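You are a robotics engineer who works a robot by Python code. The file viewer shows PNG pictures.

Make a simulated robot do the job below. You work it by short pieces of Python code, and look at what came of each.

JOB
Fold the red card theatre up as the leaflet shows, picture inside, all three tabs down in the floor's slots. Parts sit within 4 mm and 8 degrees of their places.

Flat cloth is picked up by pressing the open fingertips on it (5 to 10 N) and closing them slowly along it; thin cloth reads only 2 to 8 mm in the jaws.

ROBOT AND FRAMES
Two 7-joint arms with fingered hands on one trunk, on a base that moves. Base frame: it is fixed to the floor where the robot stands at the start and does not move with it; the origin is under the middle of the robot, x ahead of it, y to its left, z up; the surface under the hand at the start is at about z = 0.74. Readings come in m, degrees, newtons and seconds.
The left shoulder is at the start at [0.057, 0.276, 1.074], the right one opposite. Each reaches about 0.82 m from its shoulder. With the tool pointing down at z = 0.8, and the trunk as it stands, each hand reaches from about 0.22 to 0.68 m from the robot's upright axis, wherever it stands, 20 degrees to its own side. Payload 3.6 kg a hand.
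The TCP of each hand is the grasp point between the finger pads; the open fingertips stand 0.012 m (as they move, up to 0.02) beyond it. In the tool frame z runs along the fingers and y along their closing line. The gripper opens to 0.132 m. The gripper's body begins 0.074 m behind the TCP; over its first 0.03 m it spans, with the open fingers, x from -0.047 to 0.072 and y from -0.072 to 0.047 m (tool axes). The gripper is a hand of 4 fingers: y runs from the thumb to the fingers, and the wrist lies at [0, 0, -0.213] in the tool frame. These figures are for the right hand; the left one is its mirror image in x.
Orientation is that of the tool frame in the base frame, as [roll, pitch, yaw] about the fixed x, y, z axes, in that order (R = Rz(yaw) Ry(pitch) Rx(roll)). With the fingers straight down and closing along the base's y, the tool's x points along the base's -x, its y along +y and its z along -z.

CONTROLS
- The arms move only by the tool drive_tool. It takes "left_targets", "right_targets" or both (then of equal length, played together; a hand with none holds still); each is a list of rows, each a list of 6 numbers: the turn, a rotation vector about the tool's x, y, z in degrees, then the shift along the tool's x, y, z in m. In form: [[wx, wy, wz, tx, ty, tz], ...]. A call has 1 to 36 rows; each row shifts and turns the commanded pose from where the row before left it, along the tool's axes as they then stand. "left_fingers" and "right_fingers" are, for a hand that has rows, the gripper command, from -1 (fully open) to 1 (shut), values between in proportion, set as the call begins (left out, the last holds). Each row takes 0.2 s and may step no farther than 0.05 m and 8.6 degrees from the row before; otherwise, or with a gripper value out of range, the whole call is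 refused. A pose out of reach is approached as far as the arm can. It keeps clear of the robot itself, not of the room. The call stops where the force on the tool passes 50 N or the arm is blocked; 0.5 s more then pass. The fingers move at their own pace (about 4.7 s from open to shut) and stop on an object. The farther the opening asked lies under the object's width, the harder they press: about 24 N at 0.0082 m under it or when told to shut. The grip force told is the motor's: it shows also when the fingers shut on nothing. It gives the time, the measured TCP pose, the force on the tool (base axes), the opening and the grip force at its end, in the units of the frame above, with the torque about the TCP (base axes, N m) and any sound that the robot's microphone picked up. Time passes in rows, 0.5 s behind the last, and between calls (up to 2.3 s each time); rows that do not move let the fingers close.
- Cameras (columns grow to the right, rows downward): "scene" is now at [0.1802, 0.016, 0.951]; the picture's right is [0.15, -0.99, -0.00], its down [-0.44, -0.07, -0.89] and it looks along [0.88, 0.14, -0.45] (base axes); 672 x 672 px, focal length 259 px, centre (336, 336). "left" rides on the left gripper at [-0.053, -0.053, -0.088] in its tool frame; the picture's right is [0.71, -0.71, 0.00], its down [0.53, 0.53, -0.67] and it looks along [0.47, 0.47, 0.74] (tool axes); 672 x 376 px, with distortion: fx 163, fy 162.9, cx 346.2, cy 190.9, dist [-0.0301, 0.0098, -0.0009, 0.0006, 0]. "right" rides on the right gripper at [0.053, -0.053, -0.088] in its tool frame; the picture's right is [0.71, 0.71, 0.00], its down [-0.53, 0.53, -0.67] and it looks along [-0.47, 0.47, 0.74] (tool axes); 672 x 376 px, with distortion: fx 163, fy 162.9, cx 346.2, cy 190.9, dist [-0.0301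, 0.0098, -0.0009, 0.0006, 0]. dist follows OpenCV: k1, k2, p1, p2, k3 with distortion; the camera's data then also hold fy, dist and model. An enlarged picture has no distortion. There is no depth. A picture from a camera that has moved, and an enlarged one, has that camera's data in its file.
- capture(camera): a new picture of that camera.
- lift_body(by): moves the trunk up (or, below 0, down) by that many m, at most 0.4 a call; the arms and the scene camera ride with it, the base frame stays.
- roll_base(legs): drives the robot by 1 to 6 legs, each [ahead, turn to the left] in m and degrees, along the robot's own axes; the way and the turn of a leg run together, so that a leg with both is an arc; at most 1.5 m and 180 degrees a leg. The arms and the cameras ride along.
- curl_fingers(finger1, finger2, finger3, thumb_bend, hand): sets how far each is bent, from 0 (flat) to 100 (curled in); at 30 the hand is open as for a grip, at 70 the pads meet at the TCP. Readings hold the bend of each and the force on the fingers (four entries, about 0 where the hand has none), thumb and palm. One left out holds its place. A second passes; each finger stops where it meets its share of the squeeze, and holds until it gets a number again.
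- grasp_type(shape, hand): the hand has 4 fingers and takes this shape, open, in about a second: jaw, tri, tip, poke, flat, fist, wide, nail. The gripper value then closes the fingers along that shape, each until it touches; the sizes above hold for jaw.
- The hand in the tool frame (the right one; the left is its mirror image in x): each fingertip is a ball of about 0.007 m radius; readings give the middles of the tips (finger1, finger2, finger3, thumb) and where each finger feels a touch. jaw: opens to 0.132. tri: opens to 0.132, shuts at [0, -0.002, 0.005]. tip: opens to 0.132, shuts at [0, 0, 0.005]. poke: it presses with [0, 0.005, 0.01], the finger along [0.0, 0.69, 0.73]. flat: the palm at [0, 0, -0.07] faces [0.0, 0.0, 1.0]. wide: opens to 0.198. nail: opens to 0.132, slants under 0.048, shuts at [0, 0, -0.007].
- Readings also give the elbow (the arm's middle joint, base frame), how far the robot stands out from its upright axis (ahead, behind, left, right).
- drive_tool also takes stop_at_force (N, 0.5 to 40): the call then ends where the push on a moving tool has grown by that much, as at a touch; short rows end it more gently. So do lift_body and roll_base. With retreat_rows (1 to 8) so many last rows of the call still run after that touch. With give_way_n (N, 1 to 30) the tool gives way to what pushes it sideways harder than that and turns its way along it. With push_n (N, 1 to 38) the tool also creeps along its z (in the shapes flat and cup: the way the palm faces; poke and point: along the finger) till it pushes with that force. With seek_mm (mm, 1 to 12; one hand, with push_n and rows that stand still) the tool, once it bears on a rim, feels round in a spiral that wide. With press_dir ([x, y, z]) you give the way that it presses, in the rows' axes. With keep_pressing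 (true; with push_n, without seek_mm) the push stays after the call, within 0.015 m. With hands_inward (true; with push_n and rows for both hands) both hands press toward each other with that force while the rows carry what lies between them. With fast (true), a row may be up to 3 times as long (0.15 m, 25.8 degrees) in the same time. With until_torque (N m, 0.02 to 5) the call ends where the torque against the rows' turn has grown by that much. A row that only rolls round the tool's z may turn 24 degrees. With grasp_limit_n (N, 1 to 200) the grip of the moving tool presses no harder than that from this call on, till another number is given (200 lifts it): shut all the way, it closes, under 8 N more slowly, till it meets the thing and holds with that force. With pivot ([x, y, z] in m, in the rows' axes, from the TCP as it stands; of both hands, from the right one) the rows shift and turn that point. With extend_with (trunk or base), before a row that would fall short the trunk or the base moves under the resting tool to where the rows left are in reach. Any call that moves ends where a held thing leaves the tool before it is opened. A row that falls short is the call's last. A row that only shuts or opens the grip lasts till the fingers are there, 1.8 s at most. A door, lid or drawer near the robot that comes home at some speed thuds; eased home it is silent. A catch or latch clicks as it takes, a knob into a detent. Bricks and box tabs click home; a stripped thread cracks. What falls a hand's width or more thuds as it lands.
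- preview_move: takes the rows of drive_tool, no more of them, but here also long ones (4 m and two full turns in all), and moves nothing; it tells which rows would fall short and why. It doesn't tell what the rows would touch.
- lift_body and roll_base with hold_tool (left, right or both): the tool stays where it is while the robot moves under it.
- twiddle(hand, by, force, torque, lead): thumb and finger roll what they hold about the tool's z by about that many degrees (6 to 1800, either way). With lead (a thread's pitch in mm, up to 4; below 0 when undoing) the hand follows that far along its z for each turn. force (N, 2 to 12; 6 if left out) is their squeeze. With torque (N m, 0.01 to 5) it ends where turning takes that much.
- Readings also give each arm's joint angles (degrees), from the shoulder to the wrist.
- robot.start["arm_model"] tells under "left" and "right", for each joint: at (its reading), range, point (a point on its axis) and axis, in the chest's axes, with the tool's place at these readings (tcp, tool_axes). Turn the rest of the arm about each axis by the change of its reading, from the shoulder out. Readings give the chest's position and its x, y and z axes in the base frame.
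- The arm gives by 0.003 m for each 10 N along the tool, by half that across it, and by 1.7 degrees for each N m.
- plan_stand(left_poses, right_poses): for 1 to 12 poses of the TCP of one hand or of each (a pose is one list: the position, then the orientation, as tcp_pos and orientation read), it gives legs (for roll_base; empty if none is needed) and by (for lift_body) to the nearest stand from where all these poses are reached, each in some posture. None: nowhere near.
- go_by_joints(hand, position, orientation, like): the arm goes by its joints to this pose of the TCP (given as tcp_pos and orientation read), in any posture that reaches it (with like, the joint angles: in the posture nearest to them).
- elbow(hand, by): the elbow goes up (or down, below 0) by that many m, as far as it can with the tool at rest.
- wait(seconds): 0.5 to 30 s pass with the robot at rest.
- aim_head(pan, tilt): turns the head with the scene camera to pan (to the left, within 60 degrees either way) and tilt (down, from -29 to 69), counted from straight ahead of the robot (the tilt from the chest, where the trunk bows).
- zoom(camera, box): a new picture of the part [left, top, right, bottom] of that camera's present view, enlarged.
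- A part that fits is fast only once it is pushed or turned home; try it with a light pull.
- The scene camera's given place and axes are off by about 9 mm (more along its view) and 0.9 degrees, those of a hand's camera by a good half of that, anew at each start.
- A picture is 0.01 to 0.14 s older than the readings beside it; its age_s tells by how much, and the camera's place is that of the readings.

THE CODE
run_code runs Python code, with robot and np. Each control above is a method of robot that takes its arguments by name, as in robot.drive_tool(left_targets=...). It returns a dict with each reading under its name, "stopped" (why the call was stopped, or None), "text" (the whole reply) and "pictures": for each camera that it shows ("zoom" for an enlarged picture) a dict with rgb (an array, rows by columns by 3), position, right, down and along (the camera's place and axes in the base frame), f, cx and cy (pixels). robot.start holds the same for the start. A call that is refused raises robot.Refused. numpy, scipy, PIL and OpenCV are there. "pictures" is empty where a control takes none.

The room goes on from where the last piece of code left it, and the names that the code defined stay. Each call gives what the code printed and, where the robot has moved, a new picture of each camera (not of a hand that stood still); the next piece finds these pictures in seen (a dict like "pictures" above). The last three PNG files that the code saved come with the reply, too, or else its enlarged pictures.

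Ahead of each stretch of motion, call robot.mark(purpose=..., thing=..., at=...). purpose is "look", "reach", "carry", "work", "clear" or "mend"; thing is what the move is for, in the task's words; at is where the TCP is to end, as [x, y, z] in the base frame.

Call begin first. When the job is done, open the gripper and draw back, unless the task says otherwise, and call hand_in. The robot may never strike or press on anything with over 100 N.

Request:
begin()

```text
The code runs in /workdir/runs/start0.
time_s: 0.0
left_tcp_pos: [0.4334, 0.2079, 1.0491]
left_orientation: [-180.0, -0.1, -180.0]
left_ft_force: [0.0, -0.5, -0.2]
left_torque: [0.03, 0.02, 0.04]
left_gripper_width: 0.1319
left_finger_force: 0.1
left_shape: jaw
left_bend: [30.0, 30.0, 30.0, 30.0]
left_finger forces: [0.0, 0.1, 0.0, 0.0, 0.1, 0.0]
left_fingertips: [[-0.0722, 0.0005, 0.0049], [0.0, 0.0733, 0.0051], [0.073, 0.0001, 0.0043], [-0.0002, -0.0726, 0.0057]]
left_joint angles: [93.1, 57.0, -49.1, 101.1, -73.9, 113.7, -20.6]
left_elbow: [0.3172, 0.4409, 1.1396]
right_tcp_pos: [0.4732, -0.0955, 1.0115]
right_orientation: [-180.0, 0.0, 180.0]
right_ft_force: [0.0, 0.7, -0.3]
right_torque: [-0.01, 0.02, 0.0]
right_gripper_width: 0.1317
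right_finger_force: 0.1
right_shape: jaw
right_bend: [30.0, 30.0, 30.0, 30.0]
right_finger forces: [0.0, 0.0, 0.0, 0.0, 0.0, 0.0]
right_fingertips: [[0.0714, 0.0004, 0.0054], [0.0003, 0.0727, 0.0051], [-0.0728, -0.0002, 0.0051], [-0.0003, -0.0733, 0.0051]]
right_joint angles: [92.2, 34.3, -47.9, 86.4, 91.6, -115.2, -18.2]
right_elbow: [0.363, -0.3326, 1.102]
trunk travel left (down, up): [-0.332, 0.343]
robot x, y, heading: [-0.0036, 0.0007, 0.0]
stands out: [0.554, 0.25, 0.514, 0.407]
chest position: [0.0169, 0.0, 1.0557]
chest axes: [[0.9972, 0.0, -0.0743], [0.0, 1.0, 0.0], [0.0743, 0.0, 0.9972]]
head pan, tilt: [8.9, 26.7]
at 0 s; pictures: scene, right, left
```

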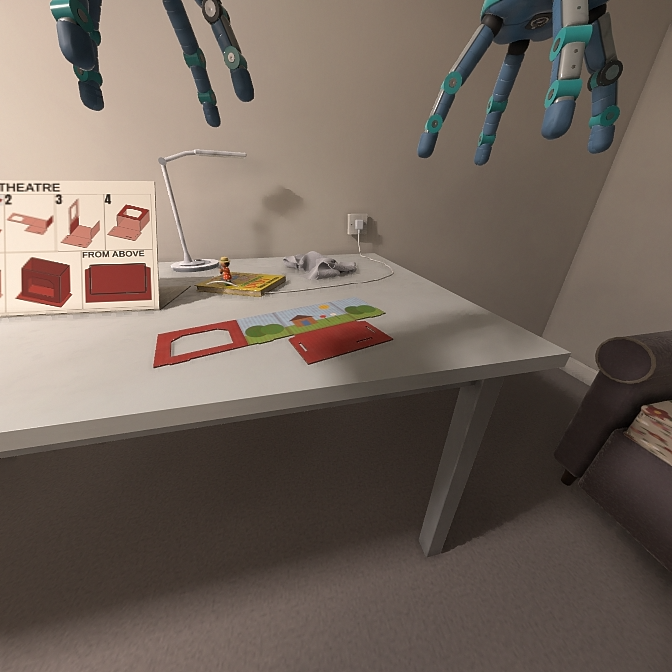

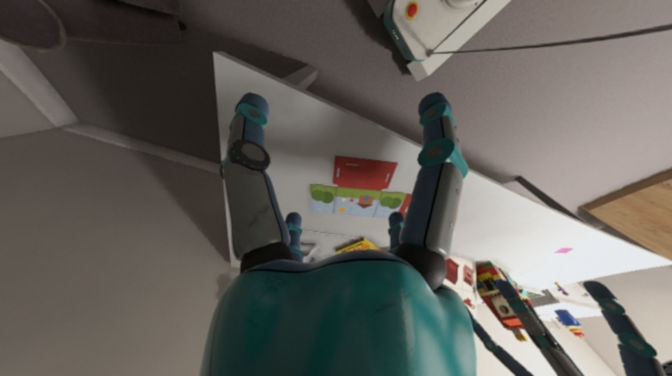

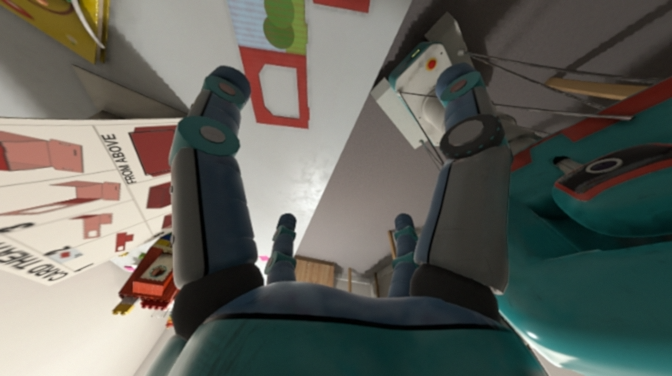

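```python
from PIL import Image
import cv2
def save(p,name):
    Image.fromarray(p['rgb'] if isinstance(p,dict) else p).save(name)
r=robot.zoom(camera='scene',box=[140,230,410,430]); save(r['pictures']['zoom'],'z1.png')
print(r['text'])
print({k:v for k,v in r['pictures']['zoom'].items() if k!='rgb'})
r=robot.zoom(camera='scene',box=[0,160,170,330]); save(r['pictures']['zoom'],'z2.png')
print(robot.start.keys())
print(robot.start['arm_model'])
for c,p in robot.start['pictures'].items(): print(c,{k:v for k,v in p.items() if k!='rgb'})
```

```text
2.49 times; it has an f, cx and cy of its own
{'position': array([0.1802, 0.016 , 0.951 ]), 'right': array([ 1.549e-01, -9.879e-01, -1.000e-04]), 'down': array([-0.4443, -0.0695, -0.8932]), 'along': array([ 0.8824,  0.1384, -0.4497]), 'f': 644.1, 'cx': 487.8, 'cy': 350.9, 'age_s': 0.048}
dict_keys(['stopped', 'text', 'time_s', 'left_tcp_pos', 'left_orientation', 'left_ft_force', 'left_torque', 'left_gripper_width', 'left_finger_force', 'left_shape', 'left_bend', 'left_finger forces', 'left_fingertips', 'left_joint angles', 'left_elbow', 'right_tcp_pos', 'right_orientation', 'right_ft_force', 'right_torque', 'right_gripper_width', 'right_finger_force', 'right_shape', 'right_bend', 'right_finger forces', 'right_fingertips', 'right_joint angles', 'right_elbow', 'trunk travel left (down, up)', 'robot x, y, heading', 'stands out', 'chest position', 'chest axes', 'head pan, tilt', 'pictures', 'arm_model'])
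{'left': {'at': [93.1, 57.04, -49.13, 101.08, -73.87, 113.71, -20.64], 'range': [[-66.0, 170.0], [-23.0, 147.0], [-147.0, 147.0], [2.0, 144.0], [-164.0, 164.0], [-115.0, 115.0], [-172.0, 172.0]], 'point': [[0.0188, 0.2146, 0.0014], [0.0388, 0.2763, 0.0217], [0.1105, 0.3325, 0.0432], [0.291, 0.4415, 0.1074], [0.3424, 0.3755, 0.1558], [0.3996, 0.2077, 0.239], [0.4037, 0.2077, 0.1842]], 'axis': [[0.0003, -0.9553, -0.2955], [-0.0551, -0.2951, 0.9539], [-0.7663, -0.5999, -0.2299], [0.4605, -0.2634, -0.8477], [-0.2923, 0.8567, -0.425], [0.9331, 0.3529, 0.0695], [-0.0743, 0.0, 0.9972]], 'slides': [False, False, False, False, False, False, False], 'tcp': [0.4154, 0.2077, 0.0267], 'tool_axes': [[-0.9972, -0.0003, -0.0743], [-0.0003, 1.0, 0.0], [0.0743, 0.0, -0.9972]]}, 'right': {'at': [92.24, 34.25, -47.91, 86.43, 91.58, -115.21, -18.22], 'range': [[-66.0, 170.0], [-23.0, 147.0], [-147.0, 147.0], [2.0, 144.0], [-164.0, 164.0], [-115.0, 115.0], [-172.0, 172.0]], 'point': [[0.0188, -0.2146, 0.0014], [0.0388, -0.2765, 0.0214], [0.1282, -0.3017, 0.033], [0.3424, -0.3349, 0.0727], [0.3929, -0.2651, 0.1166], [0.4418, -0.0967, 0.2038], [0.446, -0.0967, 0.149]], 'axis': [[-0.0003, -0.9553, 0.2955], [0.0401, -0.2953, -0.9546], [0.9551, -0.2693, 0.1234], [-0.2265, -0.3954, 0.8901], [0.25, 0.8597, 0.4455], [0.9473, -0.3124, 0.0712], [0.0748, -0.0004, -0.9972]], 'slides': [False, False, False, False, False, False, False], 'tcp': [0.4578, -0.0968, -0.0085], 'tool_axes': [[-0.9972, -0.0004, -0.0748], [-0.0003, 1.0, -0.0005], [0.0748, -0.0004, -0.9972]]}}
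scene {'position': array([0.1802, 0.016 , 0.951 ]), 'right': array([ 1.549e-01, -9.879e-01, -1.000e-04]), 'down': array([-0.4443, -0.0695, -0.8932]), 'along': array([ 0.8824,  0.1384, -0.4497]), 'f': 258.8, 'cx': 336.0, 'cy': 336.0, 'age_s': 0.048}
right {'position': array([ 0.4204, -0.1491,  1.0991]), 'right': array([-0.7078,  0.7064, -0.0009]), 'down': array([0.5258, 0.5276, 0.6673]), 'along': array([ 0.4718,  0.4719, -0.7449]), 'f': 163.0, 'cx': 346.2, 'cy': 190.9, 'fy': 162.9, 'dist': array([-0.0301,  0.0098, -0.0009,  0.0006,  0.    ]), 'model': 'radial', 'age_s': 0.028}
left {'position': array([0.4872, 0.1546, 1.1353]), 'right': array([-7.073e-01, -7.069e-01,  5.000e-04]), 'down': array([-0.525 ,  0.5257,  0.6694]), 'along': array([-0.4735,  0.4732, -0.7429]), 'f': 163.0, 'cx': 346.2, 'cy': 190.9, 'fy': 162.9, 'dist': array([-0.0301,  0.0098, -0.0009,  0.0006,  0.    ]), 'model': 'radial', 'age_s': 0.036}
at 0 s; pictures: z1.png, z2.png
```

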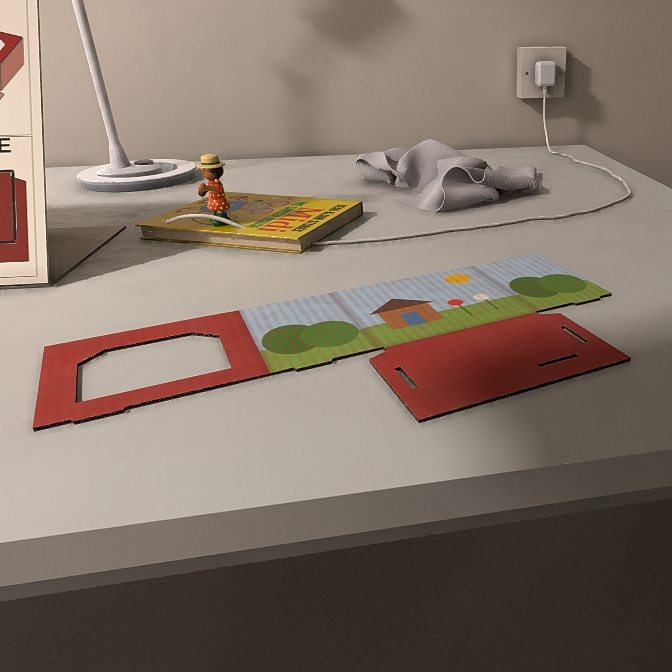

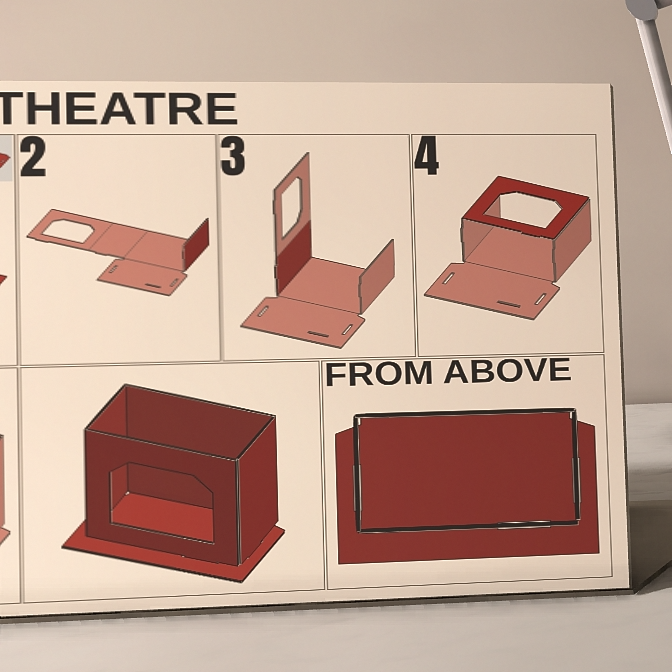

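```python
r=robot.zoom(camera='scene',box=[280,280,400,400]); save(r['pictures']['zoom'],'z0.png'); Z0=r['pictures']['zoom']
r=robot.zoom(camera='scene',box=[145,280,265,400]); Z1=r['pictures']['zoom']; save(Z1,'za.png')
r=robot.zoom(camera='scene',box=[220,270,340,390]); Z2=r['pictures']['zoom']; save(Z2,'zb.png')
robot.mark(purpose='look',thing='leaflet',at=[0.4334, 0.2079, 1.0491])
r=robot.aim_head(pan=28,tilt=22)
print(r['text'])
```

```text
time_s: 1.2
left_tcp_pos: [0.4334, 0.2077, 1.0487]
left_orientation: [-180.0, -0.1, -180.0]
left_ft_force: [-0.2, -0.2, -0.2]
left_torque: [0.01, 0.0, 0.0]
left_gripper_width: 0.1319
left_finger_force: 0.1
left_shape: jaw
left_bend: [30.0, 30.0, 30.0, 30.0]
left_finger forces: [0.0, 0.0, 0.1, 0.0, 0.1, 0.0]
left_fingertips: [[-0.0722, 0.0005, 0.0049], [0.0, 0.0733, 0.0051], [0.073, 0.0001, 0.0043], [-0.0002, -0.0726, 0.0057]]
left_joint angles: [93.1, 57.0, -49.2, 101.1, -73.9, 113.7, -20.6]
left_elbow: [0.3172, 0.4409, 1.1396]
right_tcp_pos: [0.4732, -0.0957, 1.011]
right_orientation: [-180.0, -0.1, 180.0]
right_ft_force: [0.3, -0.2, -0.3]
right_torque: [-0.03, 0.01, 0.01]
right_gripper_width: 0.1317
right_finger_force: 0.0
right_shape: jaw
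right_bend: [30.0, 30.0, 30.0, 30.0]
right_finger forces: [0.0, 0.0, 0.0, 0.0, 0.1, 0.0]
right_fingertips: [[0.0714, 0.0004, 0.0054], [0.0003, 0.0727, 0.0051], [-0.0728, -0.0002, 0.0051], [-0.0003, -0.0733, 0.0051]]
right_joint angles: [92.2, 34.3, -47.9, 86.4, 91.6, -115.2, -18.2]
right_elbow: [0.363, -0.3326, 1.102]
trunk travel left (down, up): [-0.332, 0.343]
robot x, y, heading: [-0.0036, 0.0007, 0.0]
stands out: [0.554, 0.25, 0.514, 0.407]
chest position: [0.0169, 0.0, 1.0557]
chest axes: [[0.9972, 0.0, -0.0743], [0.0, 1.0, 0.0], [0.0743, 0.0, 0.9972]]
head pan, tilt: [27.9, 22.1]
at 1 s; pictures: scene, z0.png, za.png, zb.png
```

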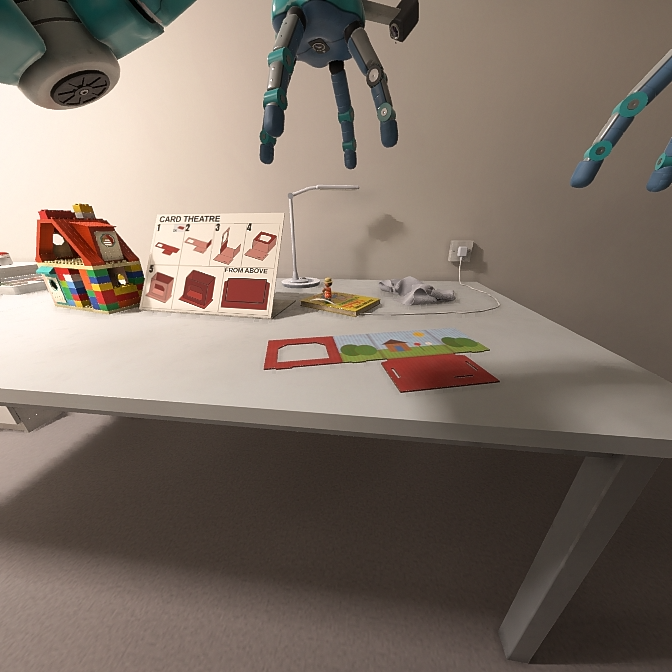

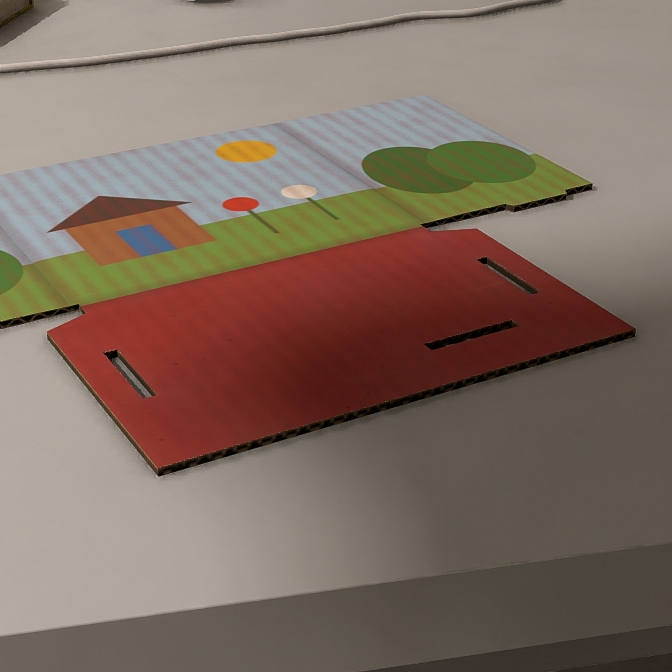

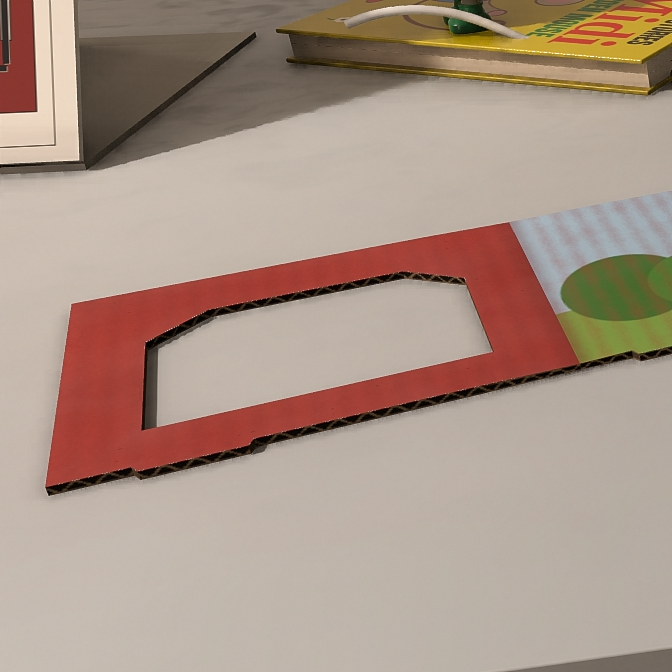

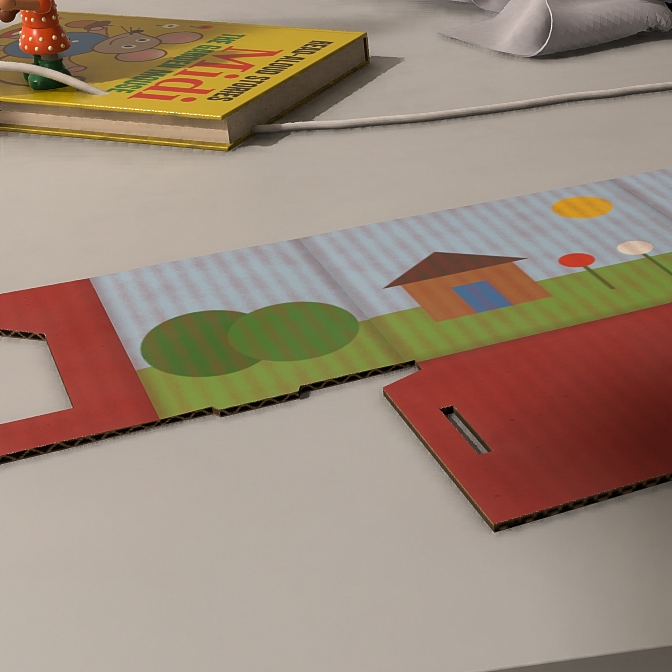

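```python
r=robot.zoom(camera='scene',box=[135,195,290,330]); save(r['pictures']['zoom'],'z1.png')
r=robot.zoom(camera='scene',box=[138,215,218,295]); save(r['pictures']['zoom'],'z2.png')
r=robot.zoom(camera='scene',box=[138,250,218,330]); save(r['pictures']['zoom'],'z3.png')
```

```text
at 1 s; pictures: z1.png, z2.png, z3.png
```

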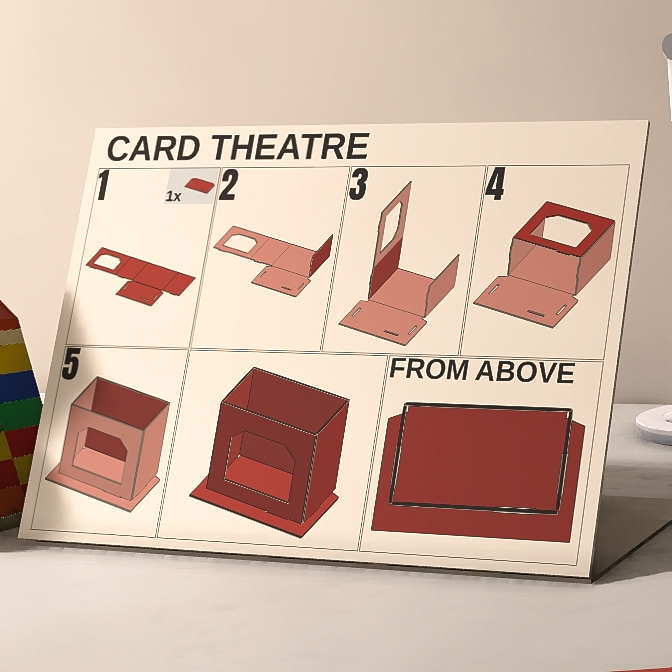

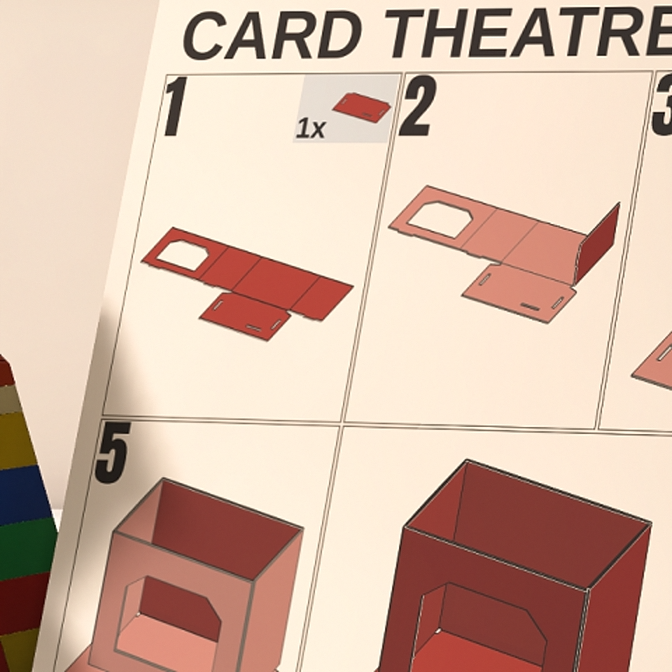

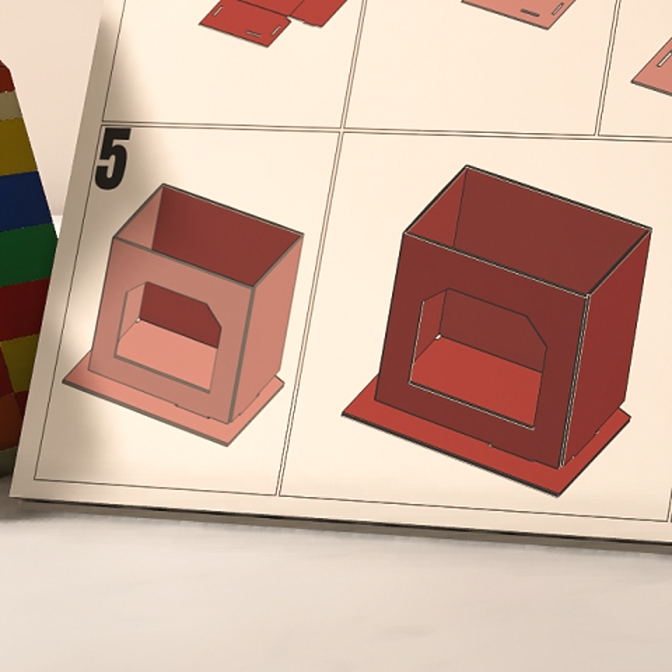

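```python
def ray(p,u,v):
    if 'dist' in p and p.get('dist') is not None:
        K=np.array([[p['f'],0,p['cx']],[0,p.get('fy',p['f']),p['cy']],[0,0,1]])
        x,y=cv2.undistortPoints(np.array([[[u,v]]],float),K,np.array(p['dist'],float))[0,0]
    else:
        x=(u-p['cx'])/p['f']; y=(v-p['cy'])/p['f']
    d=x*np.array(p['right'])+y*np.array(p['down'])+np.array(p['along'])
    return np.array(p['position']),d/np.linalg.norm(d)
def onz(p,u,v,z):
    o,d=ray(p,u,v); return o+d*(z-o[2])/d[2]
def proj(p,X):
    X=np.atleast_2d(X)-np.array(p['position'])
    c=np.stack([X@np.array(p['right']),X@np.array(p['down']),X@np.array(p['along'])],1)
    if 'dist' in p and p.get('dist') is not None:
        K=np.array([[p['f'],0,p['cx']],[0,p.get('fy',p['f']),p['cy']],[0,0,1]])
        return cv2.projectPoints(c,np.zeros(3),np.zeros(3),K,np.array(p['dist'],float))[0][:,0]
    return np.stack([p['cx']+p['f']*c[:,0]/c[:,2],p['cy']+p['f']*c[:,1]/c[:,2]],1)
np.set_printoptions(precision=4,suppress=True,linewidth=150)
z=0.743
pts={'floorFL':(Z0,159,470),'floorFR':(Z0,635,329),'floorBL':(Z0,48,332),'floorBR':(Z0,476,229),'hingeL':(Z0,80,305),'hingeR':(Z0,422,225),
'Rtop':(Z0,424,95),'Rbot':(Z0,592,184),'RcreaseTop':(Z0,281,122),
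'Ftop':(Z1,71,304),'Fbot':(Z1,47,487),'FcreaseTop':(Z1,510,223),'FcreaseBot':(Z1,578,363),'LcreaseTop':(Z2,297,238)}
W={k:onz(p,u,v,z) for k,(p,u,v) in pts.items()}
for k in W: print(k,W[k])
r=robot.zoom(camera='scene',box=[255,240,505,490]); Z3=r['pictures']['zoom']; save(Z3,'z1.png')
print({k:v for k,v in Z3.items() if k!='rgb'})
r=robot.zoom(camera='right',box=[300,130,420,250]); ZR=r['pictures']['zoom']; save(ZR,'z2.png')
print({k:v for k,v in ZR.items() if k!='rgb'})
r=robot.zoom(camera='left',box=[215,0,375,160]); ZL=r['pictures']['zoom']; save(ZL,'z3.png')
print({k:v for k,v in ZL.items() if k!='rgb'})
```

```text
floorFL [0.4917 0.106  0.743 ]
floorFR [ 0.5933 -0.0209  0.743 ]
floorBL [0.563  0.1597 0.743 ]
floorBR [0.6645 0.0326 0.743 ]
hingeL [0.5828 0.1555 0.743 ]
hingeR [0.6651 0.0522 0.743 ]
Rtop [0.8149 0.0646 0.743 ]
Rbot [ 0.7155 -0.0094  0.743 ]
RcreaseTop [0.7683 0.1225 0.743 ]
Ftop [0.5452 0.4002 0.743 ]
Fbot [0.4493 0.3252 0.743 ]
FcreaseTop [0.6293 0.2929 0.743 ]
FcreaseBot [0.5332 0.2201 0.743 ]
LcreaseTop [0.6797 0.2333 0.743 ]
{'position': array([0.1714, 0.0494, 0.959 ]), 'right': array([ 0.4685, -0.8834, -0.0005]), 'down': array([-0.3331, -0.1761, -0.9263]), 'along': array([ 0.8183,  0.4342, -0.3768]), 'f': 695.6, 'cx': 217.7, 'cy': 258.0, 'age_s': 0.034}
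{'position': array([ 0.4205, -0.1493,  1.0987]), 'right': array([-0.7078,  0.7064, -0.0002]), 'down': array([0.5265, 0.5276, 0.6667]), 'along': array([ 0.4711,  0.4718, -0.7454]), 'f': 508.0, 'cx': 292.4, 'cy': 191.3, 'age_s': 0.047}
{'position': array([0.4874, 0.1544, 1.1348]), 'right': array([-0.7073, -0.7069,  0.0013]), 'down': array([-0.5242,  0.5257,  0.67  ]), 'along': array([-0.4743,  0.4732, -0.7424]), 'f': 375.3, 'cx': 456.7, 'cy': 448.7, 'age_s': 0.021}
at 1 s; pictures: z1.png, z2.png, z3.png
```

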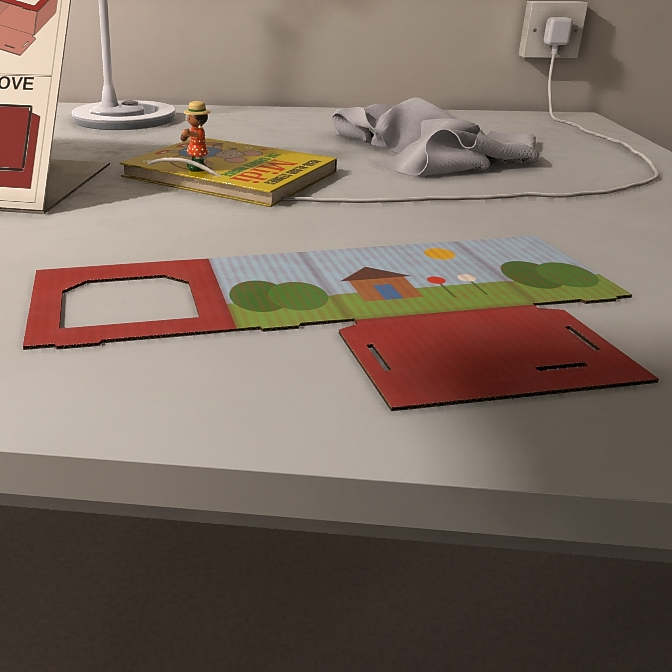

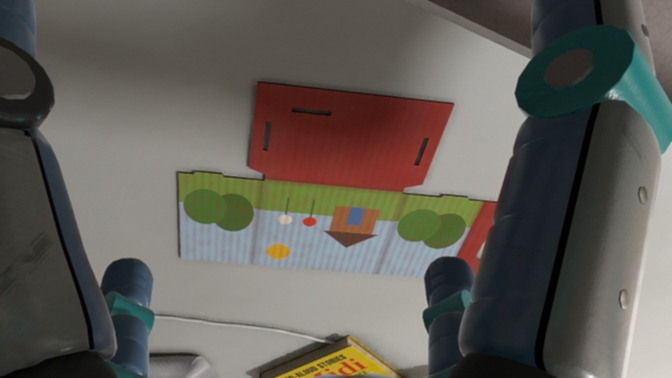

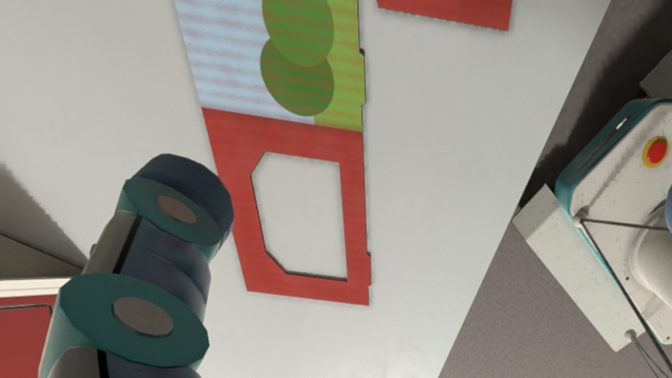

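```python
obs={'floorFR':[(ZR,258,83),(Z3,657,377)],'floorFL':[(ZR,453,104),(Z3,392,406),(ZL,509,30)],'floorBR':[(ZR,247,165)],'floorBL':[(ZR,423,184),(Z3,339,330),(ZL,377,7)],
'Rbot':[(ZR,178,172),(Z3,631,294)],'Rtop':[(ZR,181,258),(Z3,537,236)],'Ftop':[(ZL,247,290),(Z3,36,270)],'Fbot':[(ZL,368,305),(Z3,23,346)],
'FcreaseTop':[(ZL,201,107),(Z3,210,259)],'FcreaseBot':[(ZL,362,132),(Z3,235,328),(ZR,484,202)]}
def tri(L):
    A=np.zeros((3,3));b=np.zeros(3)
    for p,u,v in L:
        o,d=ray(p,u,v);M=np.eye(3)-np.outer(d,d);A+=M;b+=M@o
    X=np.linalg.solve(A,b)
    return X,[round(float(np.linalg.norm(np.cross(X-ray(p,u,v)[0],ray(p,u,v)[1]))),4) for p,u,v in L]
for k in obs:
    print(k,W[k],[onz(*o,z)[:2] for o in obs[k]], tri(obs[k]+[pts[k]]))
def topdown(p,z,x0,x1,y0,y1,res):
    xs=np.arange(x1,x0,-res); ys=np.arange(y1,y0,-res)
    X,Y=np.meshgrid(xs,ys,indexing='ij')
    uv=proj(p,np.stack([X.ravel(),Y.ravel(),np.full(X.size,z)],1)).reshape(X.shape+(2,)).astype(np.float32)
    return cv2.remap(p['rgb'],uv[...,0],uv[...,1],cv2.INTER_LINEAR)
S=seen['scene']
im=topdown(S,0.743,0.0,1.3,-0.4,0.9,0.0015).copy()
for x in np.arange(0,1.31,0.1):
    rr=int((1.3-x)/0.0015); cv2.line(im,(0,rr),(im.shape[1],rr),(0,255,0),1); cv2.putText(im,'%.1f'%x,(0,rr),0,0.4,(255,255,0))
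for y in np.arange(-0.4,0.91,0.1):
    cc=int((0.9-y)/0.0015); cv2.line(im,(cc,0),(cc,im.shape[0]),(0,255,0),1); cv2.putText(im,'%.1f'%y,(cc,12),0,0.4,(255,255,0))
save(im,'top.png')
```

```text
floorFR [ 0.5933 -0.0209  0.743 ] [array([ 0.5835, -0.0245]), array([ 0.5978, -0.0126])] (array([ 0.5863, -0.0186,  0.7455]), [0.0069, 0.0079, 0.0019])
floorFL [0.4917 0.106  0.743 ] [array([0.4854, 0.1007]), array([0.4968, 0.1154]), array([0.4905, 0.0987])] (array([0.4878, 0.1046, 0.7462]), [0.0056, 0.0094, 0.006, 0.0005])
floorBR [0.6645 0.0326 0.743 ] [array([0.6518, 0.0246])] (array([0.6529, 0.0285, 0.7452]), [0.0046, 0.0046])
floorBL [0.563  0.1597 0.743 ] [array([0.5531, 0.155 ]), array([0.5668, 0.1691]), array([0.5623, 0.1556])] (array([0.5576, 0.1589, 0.7454]), [0.0062, 0.0078, 0.0053, 0.0011])
Rbot [ 0.7155 -0.0094  0.743 ] [array([ 0.7023, -0.0142]), array([ 0.72  , -0.0013])] (array([ 0.7059, -0.0076,  0.7452]), [0.0075, 0.008, 0.002])
Rtop [0.8149 0.0646 0.743 ] [array([0.7965, 0.0595]), array([0.8198, 0.0707])] (array([0.7977, 0.0643, 0.7472]), [0.0065, 0.0065, 0.0016])
Ftop [0.5452 0.4002 0.743 ] [array([0.5418, 0.4009]), array([0.5511, 0.4135])] (array([0.5411, 0.3995, 0.7469]), [0.0009, 0.0043, 0.0035])
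Fbot [0.4493 0.3252 0.743 ] [array([0.4457, 0.3265]), array([0.4535, 0.3377])] (array([0.446 , 0.3255, 0.747 ]), [0.0006, 0.0044, 0.0038])
FcreaseTop [0.6293 0.2929 0.743 ] [array([0.6278, 0.2923]), array([0.6356, 0.3029])] (array([0.6262, 0.2933, 0.7459]), [0.002, 0.0045, 0.0026])
FcreaseBot [0.5332 0.2201 0.743 ] [array([0.5313, 0.2167]), array([0.5374, 0.2307]), array([0.5252, 0.2151])] (array([0.528 , 0.2189, 0.7456]), [0.0039, 0.0076, 0.0052, 0.0015])
at 1 s; pictures: top.png
```

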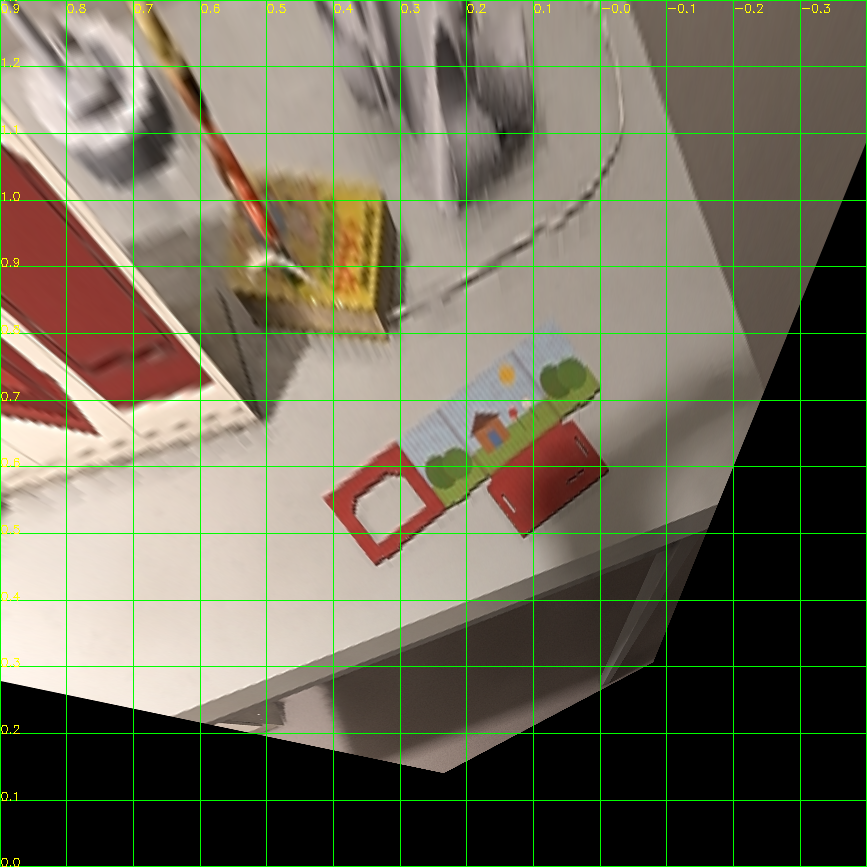

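```python
r=robot.zoom(camera='scene',box=[240,0,420,180]); ZH=r['pictures']['zoom']; save(ZH,'z1.png')
r=robot.zoom(camera='scene',box=[560,90,672,202]); ZH2=r['pictures']['zoom']; save(ZH2,'z2.png')
r=robot.zoom(camera='scene',box=[205,225,295,315]); save(r['pictures']['zoom'],'z3.png')
```

```text
at 1 s; pictures: z1.png, z2.png, z3.png
```

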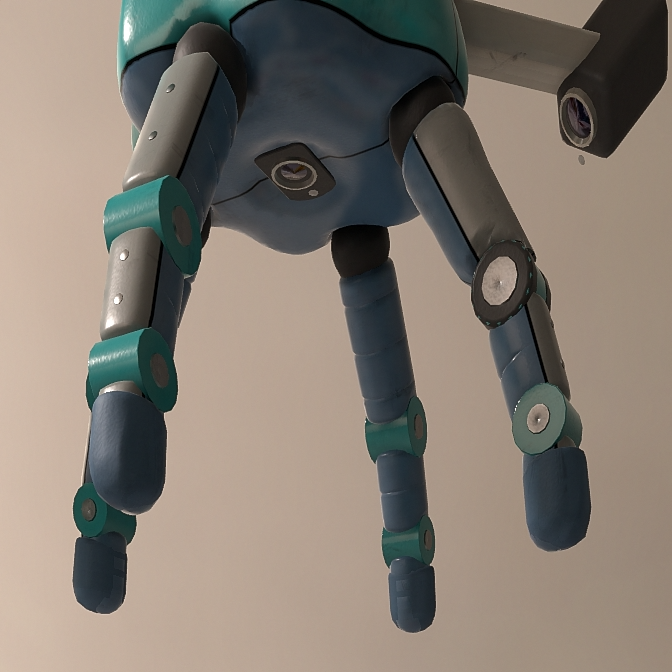

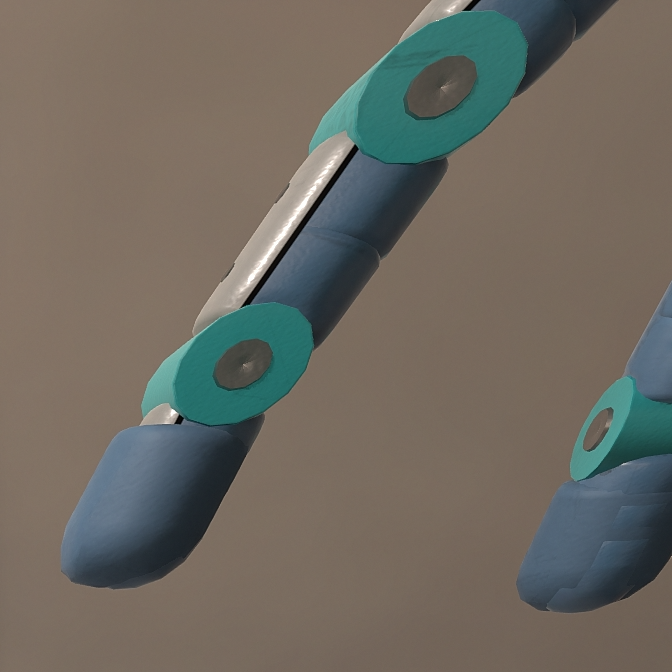

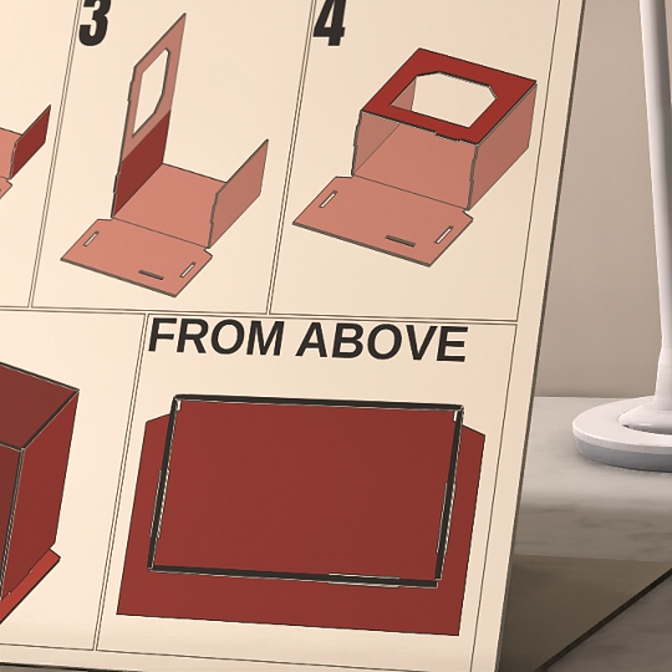

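```python
r=robot.zoom(camera='left',box=[360,0,672,376]); ZB=r['pictures']['zoom']; save(ZB,'z1.png')
r=robot.zoom(camera='right',box=[330,0,560,130]); ZB2=r['pictures']['zoom']; save(ZB2,'z2.png')
PL=robot.capture(camera='left')['pictures']['left']; PR=robot.capture(camera='right')['pictures']['right']
save(cv2.resize(PL['rgb'][:,336:],None,fx=2.5,fy=2.5,interpolation=cv2.INTER_CUBIC),'z3.png')
print('estop',tri([(PL,431,63),(PR,412,10)]))
print('corner R',onz(PR,418,80,0.1),'L',onz(PL,372,90,0.1),onz(PL,447,12,0.1))
P0=robot.start['pictures']['scene']
print('leg',onz(P0,430,556,0),'corner',onz(P0,571,353,0.742),'edge',onz(P0,0,431,0.742))
print('edge R',onz(PR,214,52,0.742),onz(PR,400,135,0.742),onz(PL,409,5,0.742),onz(PL,310,220,0.742))
```

```text
estop (array([ 0.1963, -0.0599,  0.2797]), [0.0029, 0.0029])
corner R [0.2481 0.2013 0.1   ] L [0.2561 0.1828 0.1   ] [ 0.2562 -0.2346  0.1   ]
leg [ 0.6215 -0.2039  0.    ] corner [ 0.5887 -0.2977  0.742 ] edge [0.3195 0.3911 0.742 ]
edge R [ 0.582  -0.3038  0.742 ] [0.4405 0.0424 0.742 ] [0.4508 0.047  0.742 ] [0.2283 0.6118 0.742 ]
at 1 s; pictures: z1.png, z2.png, z3.png
```

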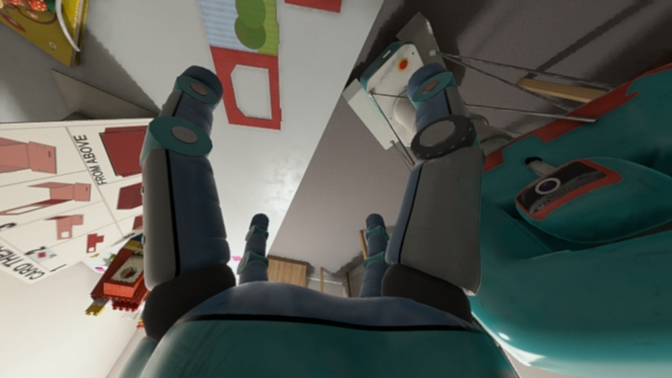

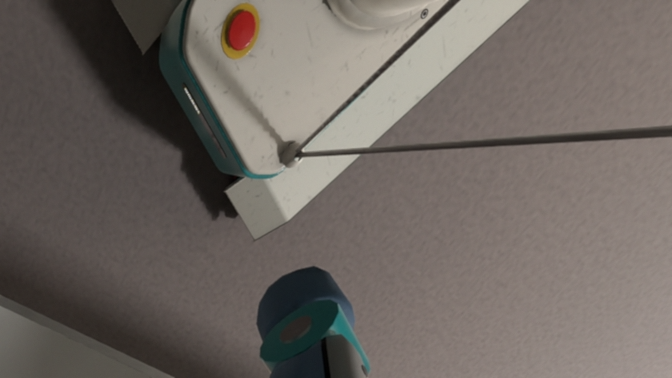

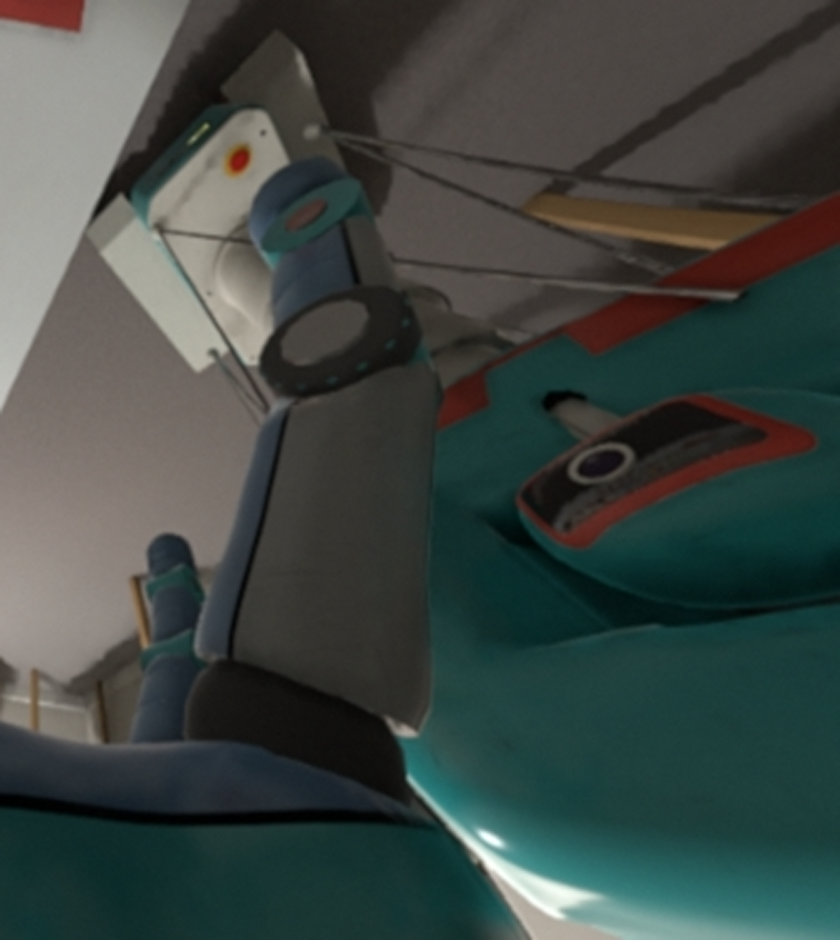

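```python
from scipy.spatial.transform import Rotation as Rot
from scipy.optimize import least_squares
AM=robot.start['arm_model']
def rotm(ax,deg):
    ax=np.array(ax,float); ax/=np.linalg.norm(ax); a=np.radians(deg)
    K=np.array([[0,-ax[2],ax[1]],[ax[2],0,-ax[0]],[-ax[1],ax[0],0]])
    return np.eye(3)+np.sin(a)*K+(1-np.cos(a))*K@K
def fk(h,q,full=False):
    m=AM[h]; R=np.eye(3); t=np.zeros(3); P=[]
    for i in range(7):
        p=np.array(m['point'][i]); P.append(R@p+t)
        Ri=rotm(m['axis'][i],q[i]-m['at'][i]); t=t+R@(p-Ri@p); R=R@Ri
    pos=R@np.array(m['tcp'])+t; Rt=R@np.array(m['tool_axes']).T
    return (pos,Rt,np.array(P)) if full else (pos,Rt)
def ik(h,pos,R,q0,chest):
    cp,cR=chest; pc=cR.T@(pos-cp); Rc=cR.T@R
    lo,hi=np.array(AM[h]['range']).T; q0=np.clip(q0,lo+1e-3,hi-1e-3); mid=(lo+hi)/2; half=(hi-lo)/2
    def f(q):
        p,Rt=fk(h,q)
        return np.r_[(p-pc)*1000,np.degrees(Rot.from_matrix(Rt@Rc.T).as_rotvec())*2,(q-q0)*0.01,((q-mid)/half)**9*1.0]
    s=least_squares(f,q0,bounds=(lo,hi),max_nfev=60)
    p,Rt,P=fk(h,s.x,True)
    return s.x,np.linalg.norm(s.fun[:3]),np.linalg.norm(s.fun[3:6])/2,(cR@P.T).T+cp
for h in AM:
    P=np.array(AM[h]['point']); print(h,np.linalg.norm(np.diff(P,axis=0),axis=1),np.linalg.norm(P[3]-P[1]),np.linalg.norm(P[5]-P[3]))
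def chest_at(x,y,hd,dz=0):
    Rz=rotm([0,0,1],hd); return np.array([x,y,0])+Rz@np.array([0.0205,0,1.0557+dz]),Rz@rotm([0,1,0],4.26)
CO=np.array([0.618,0.102,0.742]); CR=rotm([0,0,1],38.3-90)
def cw(p): return CO+CR@np.array(p,float)
def toolR(ydir,tilt_to=None,tilt=0):
    # in card frame; tool z down, tool y along ydir (deg from u); wrist leans toward tilt_to (deg from u)
    y=np.array([np.cos(np.radians(ydir)),np.sin(np.radians(ydir)),0]); zz=np.array([0,0,-1.]); R=np.stack([np.cross(y,zz),y,zz],1)
    if tilt: 
        d=np.array([np.cos(np.radians(tilt_to)),np.sin(np.radians(tilt_to)),0]); R=rotm(np.cross([0,0,1],d),tilt)@R
    return R
keys={'right':[('nailR',[0.13,0.06,0.01],toolR(180,0,25)),('endR',[0.03,0.06,0.07],toolR(180,0,10)),('hold',[0.03,-0.055,0.015],toolR(135)),('hold5',[0.03,-0.13,0.015],toolR(135))],
'left':[('hold',[-0.07,0.06,0.015],toolR(135)),('nailL',[-0.265,0.04,0.01],toolR(180,180,25)),('up',[-0.07,0.06,0.21],toolR(180,180,30)),('upv',[-0.07,0.06,0.21],toolR(180,180,0)),('over',[0.05,0.06,0.08],toolR(180,180,0)),('rear',[-0.05,0.12,0.07],toolR(270,90,10)),('top',[-0.05,-0.06,0.12],toolR(270))]}
for (x,y,hd,dz) in [(0.2,-0.1,30,0),(0.2,-0.1,30,0.08),(0.22,-0.17,38,0.05),(0.17,0,15,0.05),(0.19,-0.05,22,0.05)]:
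    ch=chest_at(x,y,hd,dz); print('stand',x,y,hd,dz,'edge dist',0.436-(x*0.927+y*0.375),'in card',CR.T@(np.array([x,y,0.742])-CO))
    for h in keys:
        q=np.array(AM[h]['at'])
        for n,p,R in keys[h]:
            q,e,ea,P=ik(h,cw(p),CR@R,q,ch); print('  ',h,n,np.round(q),round(e,1),round(ea,1),np.round(P[3],2))
```

```text
left [0.068  0.0936 0.2204 0.0966 0.1958 0.055 ] 0.3134331986245235 0.28943904366895634
right [0.0681 0.0936 0.2204 0.0967 0.1958 0.055 ] 0.3133930599103943 0.289494058660968
stand 0.2 -0.1 30 0 edge dist 0.2881 in card [-0.1005 -0.4532  0.    ]
   right nailR [ 59.  38. -48.  75.  85. -81. -60.] 0.0 0.0 [ 0.68 -0.29  0.94]
   right endR [ 76.  27. -58.  76.  79. -89. -39.] 0.0 0.0 [ 0.67 -0.2   1.  ]
   right hold [ 69.  31. -68. 103.  71. -93.  29.] 0.0 0.0 [ 0.68 -0.23  0.97]
   right hold5 [ 70.  35. -74. 119.  72. -91.  43.] 0.0 0.0 [ 0.68 -0.25  0.97]
   left hold [  80.   22.  -74.   72. -100.   84.  -61.] 0.0 0.0 [0.37 0.34 1.01]
   left nailL [ 54.  65. -60. 104. -89.  61. -37.] 0.0 0.0 [0.15 0.47 0.99]
   left up [ 84.  43. -57.  92. -82.  74. -17.] 0.0 0.0 [0.31 0.42 1.07]
   left upv [103.  30. -75.  74. -79.  94. -16.] 0.0 0.0 [0.37 0.34 1.14]
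   left over [ 98.  -0. -81.  38. -84.  84. -25.] 0.0 0.0 [0.43 0.2  1.06]
   left rear [ 95.   3. -81.  18. -77.  91.  41.] 0.0 0.0 [0.42 0.22 1.05]
   left top [ 97.  28. -79. 100. -85.  83.  99.] 0.0 0.0 [0.38 0.34 1.11]
stand 0.2 -0.1 30 0.08 edge dist 0.2881 in card [-0.1005 -0.4532  0.    ]
   right nailR [ 55.  33. -51.  65.  83. -73. -67.] 0.0 0.0 [ 0.66 -0.28  0.99]
   right endR [ 69.  23. -60.  70.  73. -83. -43.] 0.0 0.0 [ 0.66 -0.2   1.03]
   right hold [ 57.  25. -65.  95.  58. -92.  22.] 0.0 0.0 [ 0.64 -0.24  0.98]
   right hold5 [ 56.  30. -72. 112.  57. -92.  35.] 0.0 0.0 [ 0.65 -0.27  0.98]
   left hold [  74.   17.  -78.   64. -105.   77.  -65.] 0.0 0.0 [0.37 0.32 1.04]
   left nailL [ 48.  59. -63.  96. -94.  55. -42.] 0.0 0.0 [0.16 0.46 1.03]
   left up [ 76.  41. -60.  93. -89.  69. -18.] 0.0 0.0 [0.3  0.42 1.1 ]
   left upv [ 93.  28. -74.  76. -88.  90. -15.] 0.0 0.0 [0.37 0.34 1.17]
   left over [ 90.  -8. -80.  26. -91.  79. -31.] 0.0 0.0 [0.42 0.17 1.09]
   left rear [ 87.  -2. -81.  11. -82.  83.  37.] 2.5 2.3 [0.42 0.21 1.09]
   left top [ 88.  25. -83.  98. -95.  80.  99.] 0.0 0.0 [0.38 0.34 1.13]
stand 0.22 -0.17 38 0.05 edge dist 0.29581 in card [-0.0332 -0.4809  0.    ]
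   right nailR [ 54.  37. -49.  74.  81. -73. -55.] 0.0 0.0 [ 0.71 -0.31  0.97]
   right endR [ 71.  24. -58.  70.  74. -85. -35.] 0.0 0.0 [ 0.69 -0.2   1.02]
   right hold [ 63.  25. -66.  94.  63. -92.  31.] 0.0 0.0 [ 0.69 -0.23  0.97]
   right hold5 [ 63.  28. -73. 110.  63. -92.  45.] 0.0 0.0 [ 0.69 -0.24  0.97]
   left hold [  78.   15.  -76.   56. -101.   79.  -79.] 0.0 0.0 [0.35 0.25 1.03]
   left nailL [ 56.  52. -61.  81. -86.  65. -59.] 0.0 0.0 [0.15 0.38 1.01]
   left up [ 81.  37. -58.  80. -82.  74. -34.] 0.0 0.0 [0.28 0.34 1.09]
   left upv [ 98.  25. -74.  65. -85.  91. -29.] 0.0 0.0 [0.34 0.28 1.16]
   left over [ 95. -13. -81.  12. -86.  80. -47.] 0.5 0.5 [0.41 0.1  1.08]
   left rear [ 91.  -2. -82.  11. -80.  81.  30.] 8.3 7.7 [0.4  0.16 1.07]
   left top [ 96.  28. -87.  96. -87.  76.  86.] 0.0 0.0 [0.33 0.29 1.14]
stand 0.17 0 15 0.05 edge dist 0.27841 in card [-0.1976 -0.4148  0.    ]
   right nailR [ 66.  23. -52.  46.  86. -81. -86.] 0.0 0.0 [ 0.58 -0.22  0.99]
   right endR [ 75.  18. -60.  64.  77. -86. -57.] 0.0 0.0 [ 0.59 -0.18  1.02]
   right hold [ 63.  27. -67.  96.  63. -92.   9.] 0.0 0.0 [ 0.58 -0.24  0.97]
   right hold5 [ 61.  34. -72. 114.  63. -91.  21.] 0.0 0.0 [ 0.58 -0.29  0.98]
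   left hold [  73.   26.  -75.   80. -106.   81.  -44.] 0.0 0.0 [0.43 0.4  1.02]
   left nailL [  40.   70.  -61.  121. -111.   51.   -9.] 0.0 0.0 [0.21 0.58 1.03]
   left up [ 74.  48. -56. 108. -97.  71.   6.] 0.0 0.0 [0.38 0.5  1.08]
   left upv [ 93.  35. -71.  87. -86.  93.   5.] 0.0 0.0 [0.44 0.42 1.15]
   left over [ 90.   5. -78.  45. -93.  82.  -9.] 0.0 0.0 [0.47 0.27 1.08]
   left rear [ 84.  21. -78.  52. -84.  84.  69.] 0.0 0.0 [0.46 0.37 1.07]
   left top [ 89.  26. -79. 101. -94.  84. 117.] 0.0 0.0 [0.46 0.38 1.11]
stand 0.19 -0.05 22 0.05 edge dist 0.27862 in card [-0.146  -0.4301  0.    ]
   right nailR [ 61.  30. -51.  61.  85. -78. -73.] 0.0 0.0 [ 0.63 -0.26  0.98]
   right endR [ 73.  21. -60.  70.  76. -86. -48.] 0.0 0.0 [ 0.63 -0.19  1.02]
   right hold [ 62.  26. -67.  98.  63. -92.  18.] 0.0 0.0 [ 0.62 -0.24  0.97]
   right hold5 [ 61.  32. -74. 115.  63. -91.  31.] 0.0 0.0 [ 0.63 -0.28  0.98]
   left hold [  74.   25.  -76.   78. -105.   80.  -51.] 0.0 0.0 [0.4  0.38 1.03]
   left nailL [  45.   69.  -63.  113. -101.   51.  -24.] 0.0 0.0 [0.18 0.53 1.03]
   left up [ 77.  48. -58. 104. -91.  69.  -4.] 0.0 0.0 [0.34 0.47 1.09]
   left upv [ 95.  34. -73.  85. -85.  91.  -3.] 0.0 0.0 [0.41 0.39 1.16]
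   left over [ 91.   4. -80.  46. -91.  81. -14.] 0.0 0.0 [0.45 0.25 1.08]
   left rear [ 86.  17. -80.  45. -82.  84.  60.] 0.0 0.0 [0.44 0.32 1.08]
   left top [ 90.  27. -80. 103. -93.  83. 110.] 0.0 0.0 [0.42 0.37 1.11]
at 1 s; pictures: none, as the robot has not moved
```

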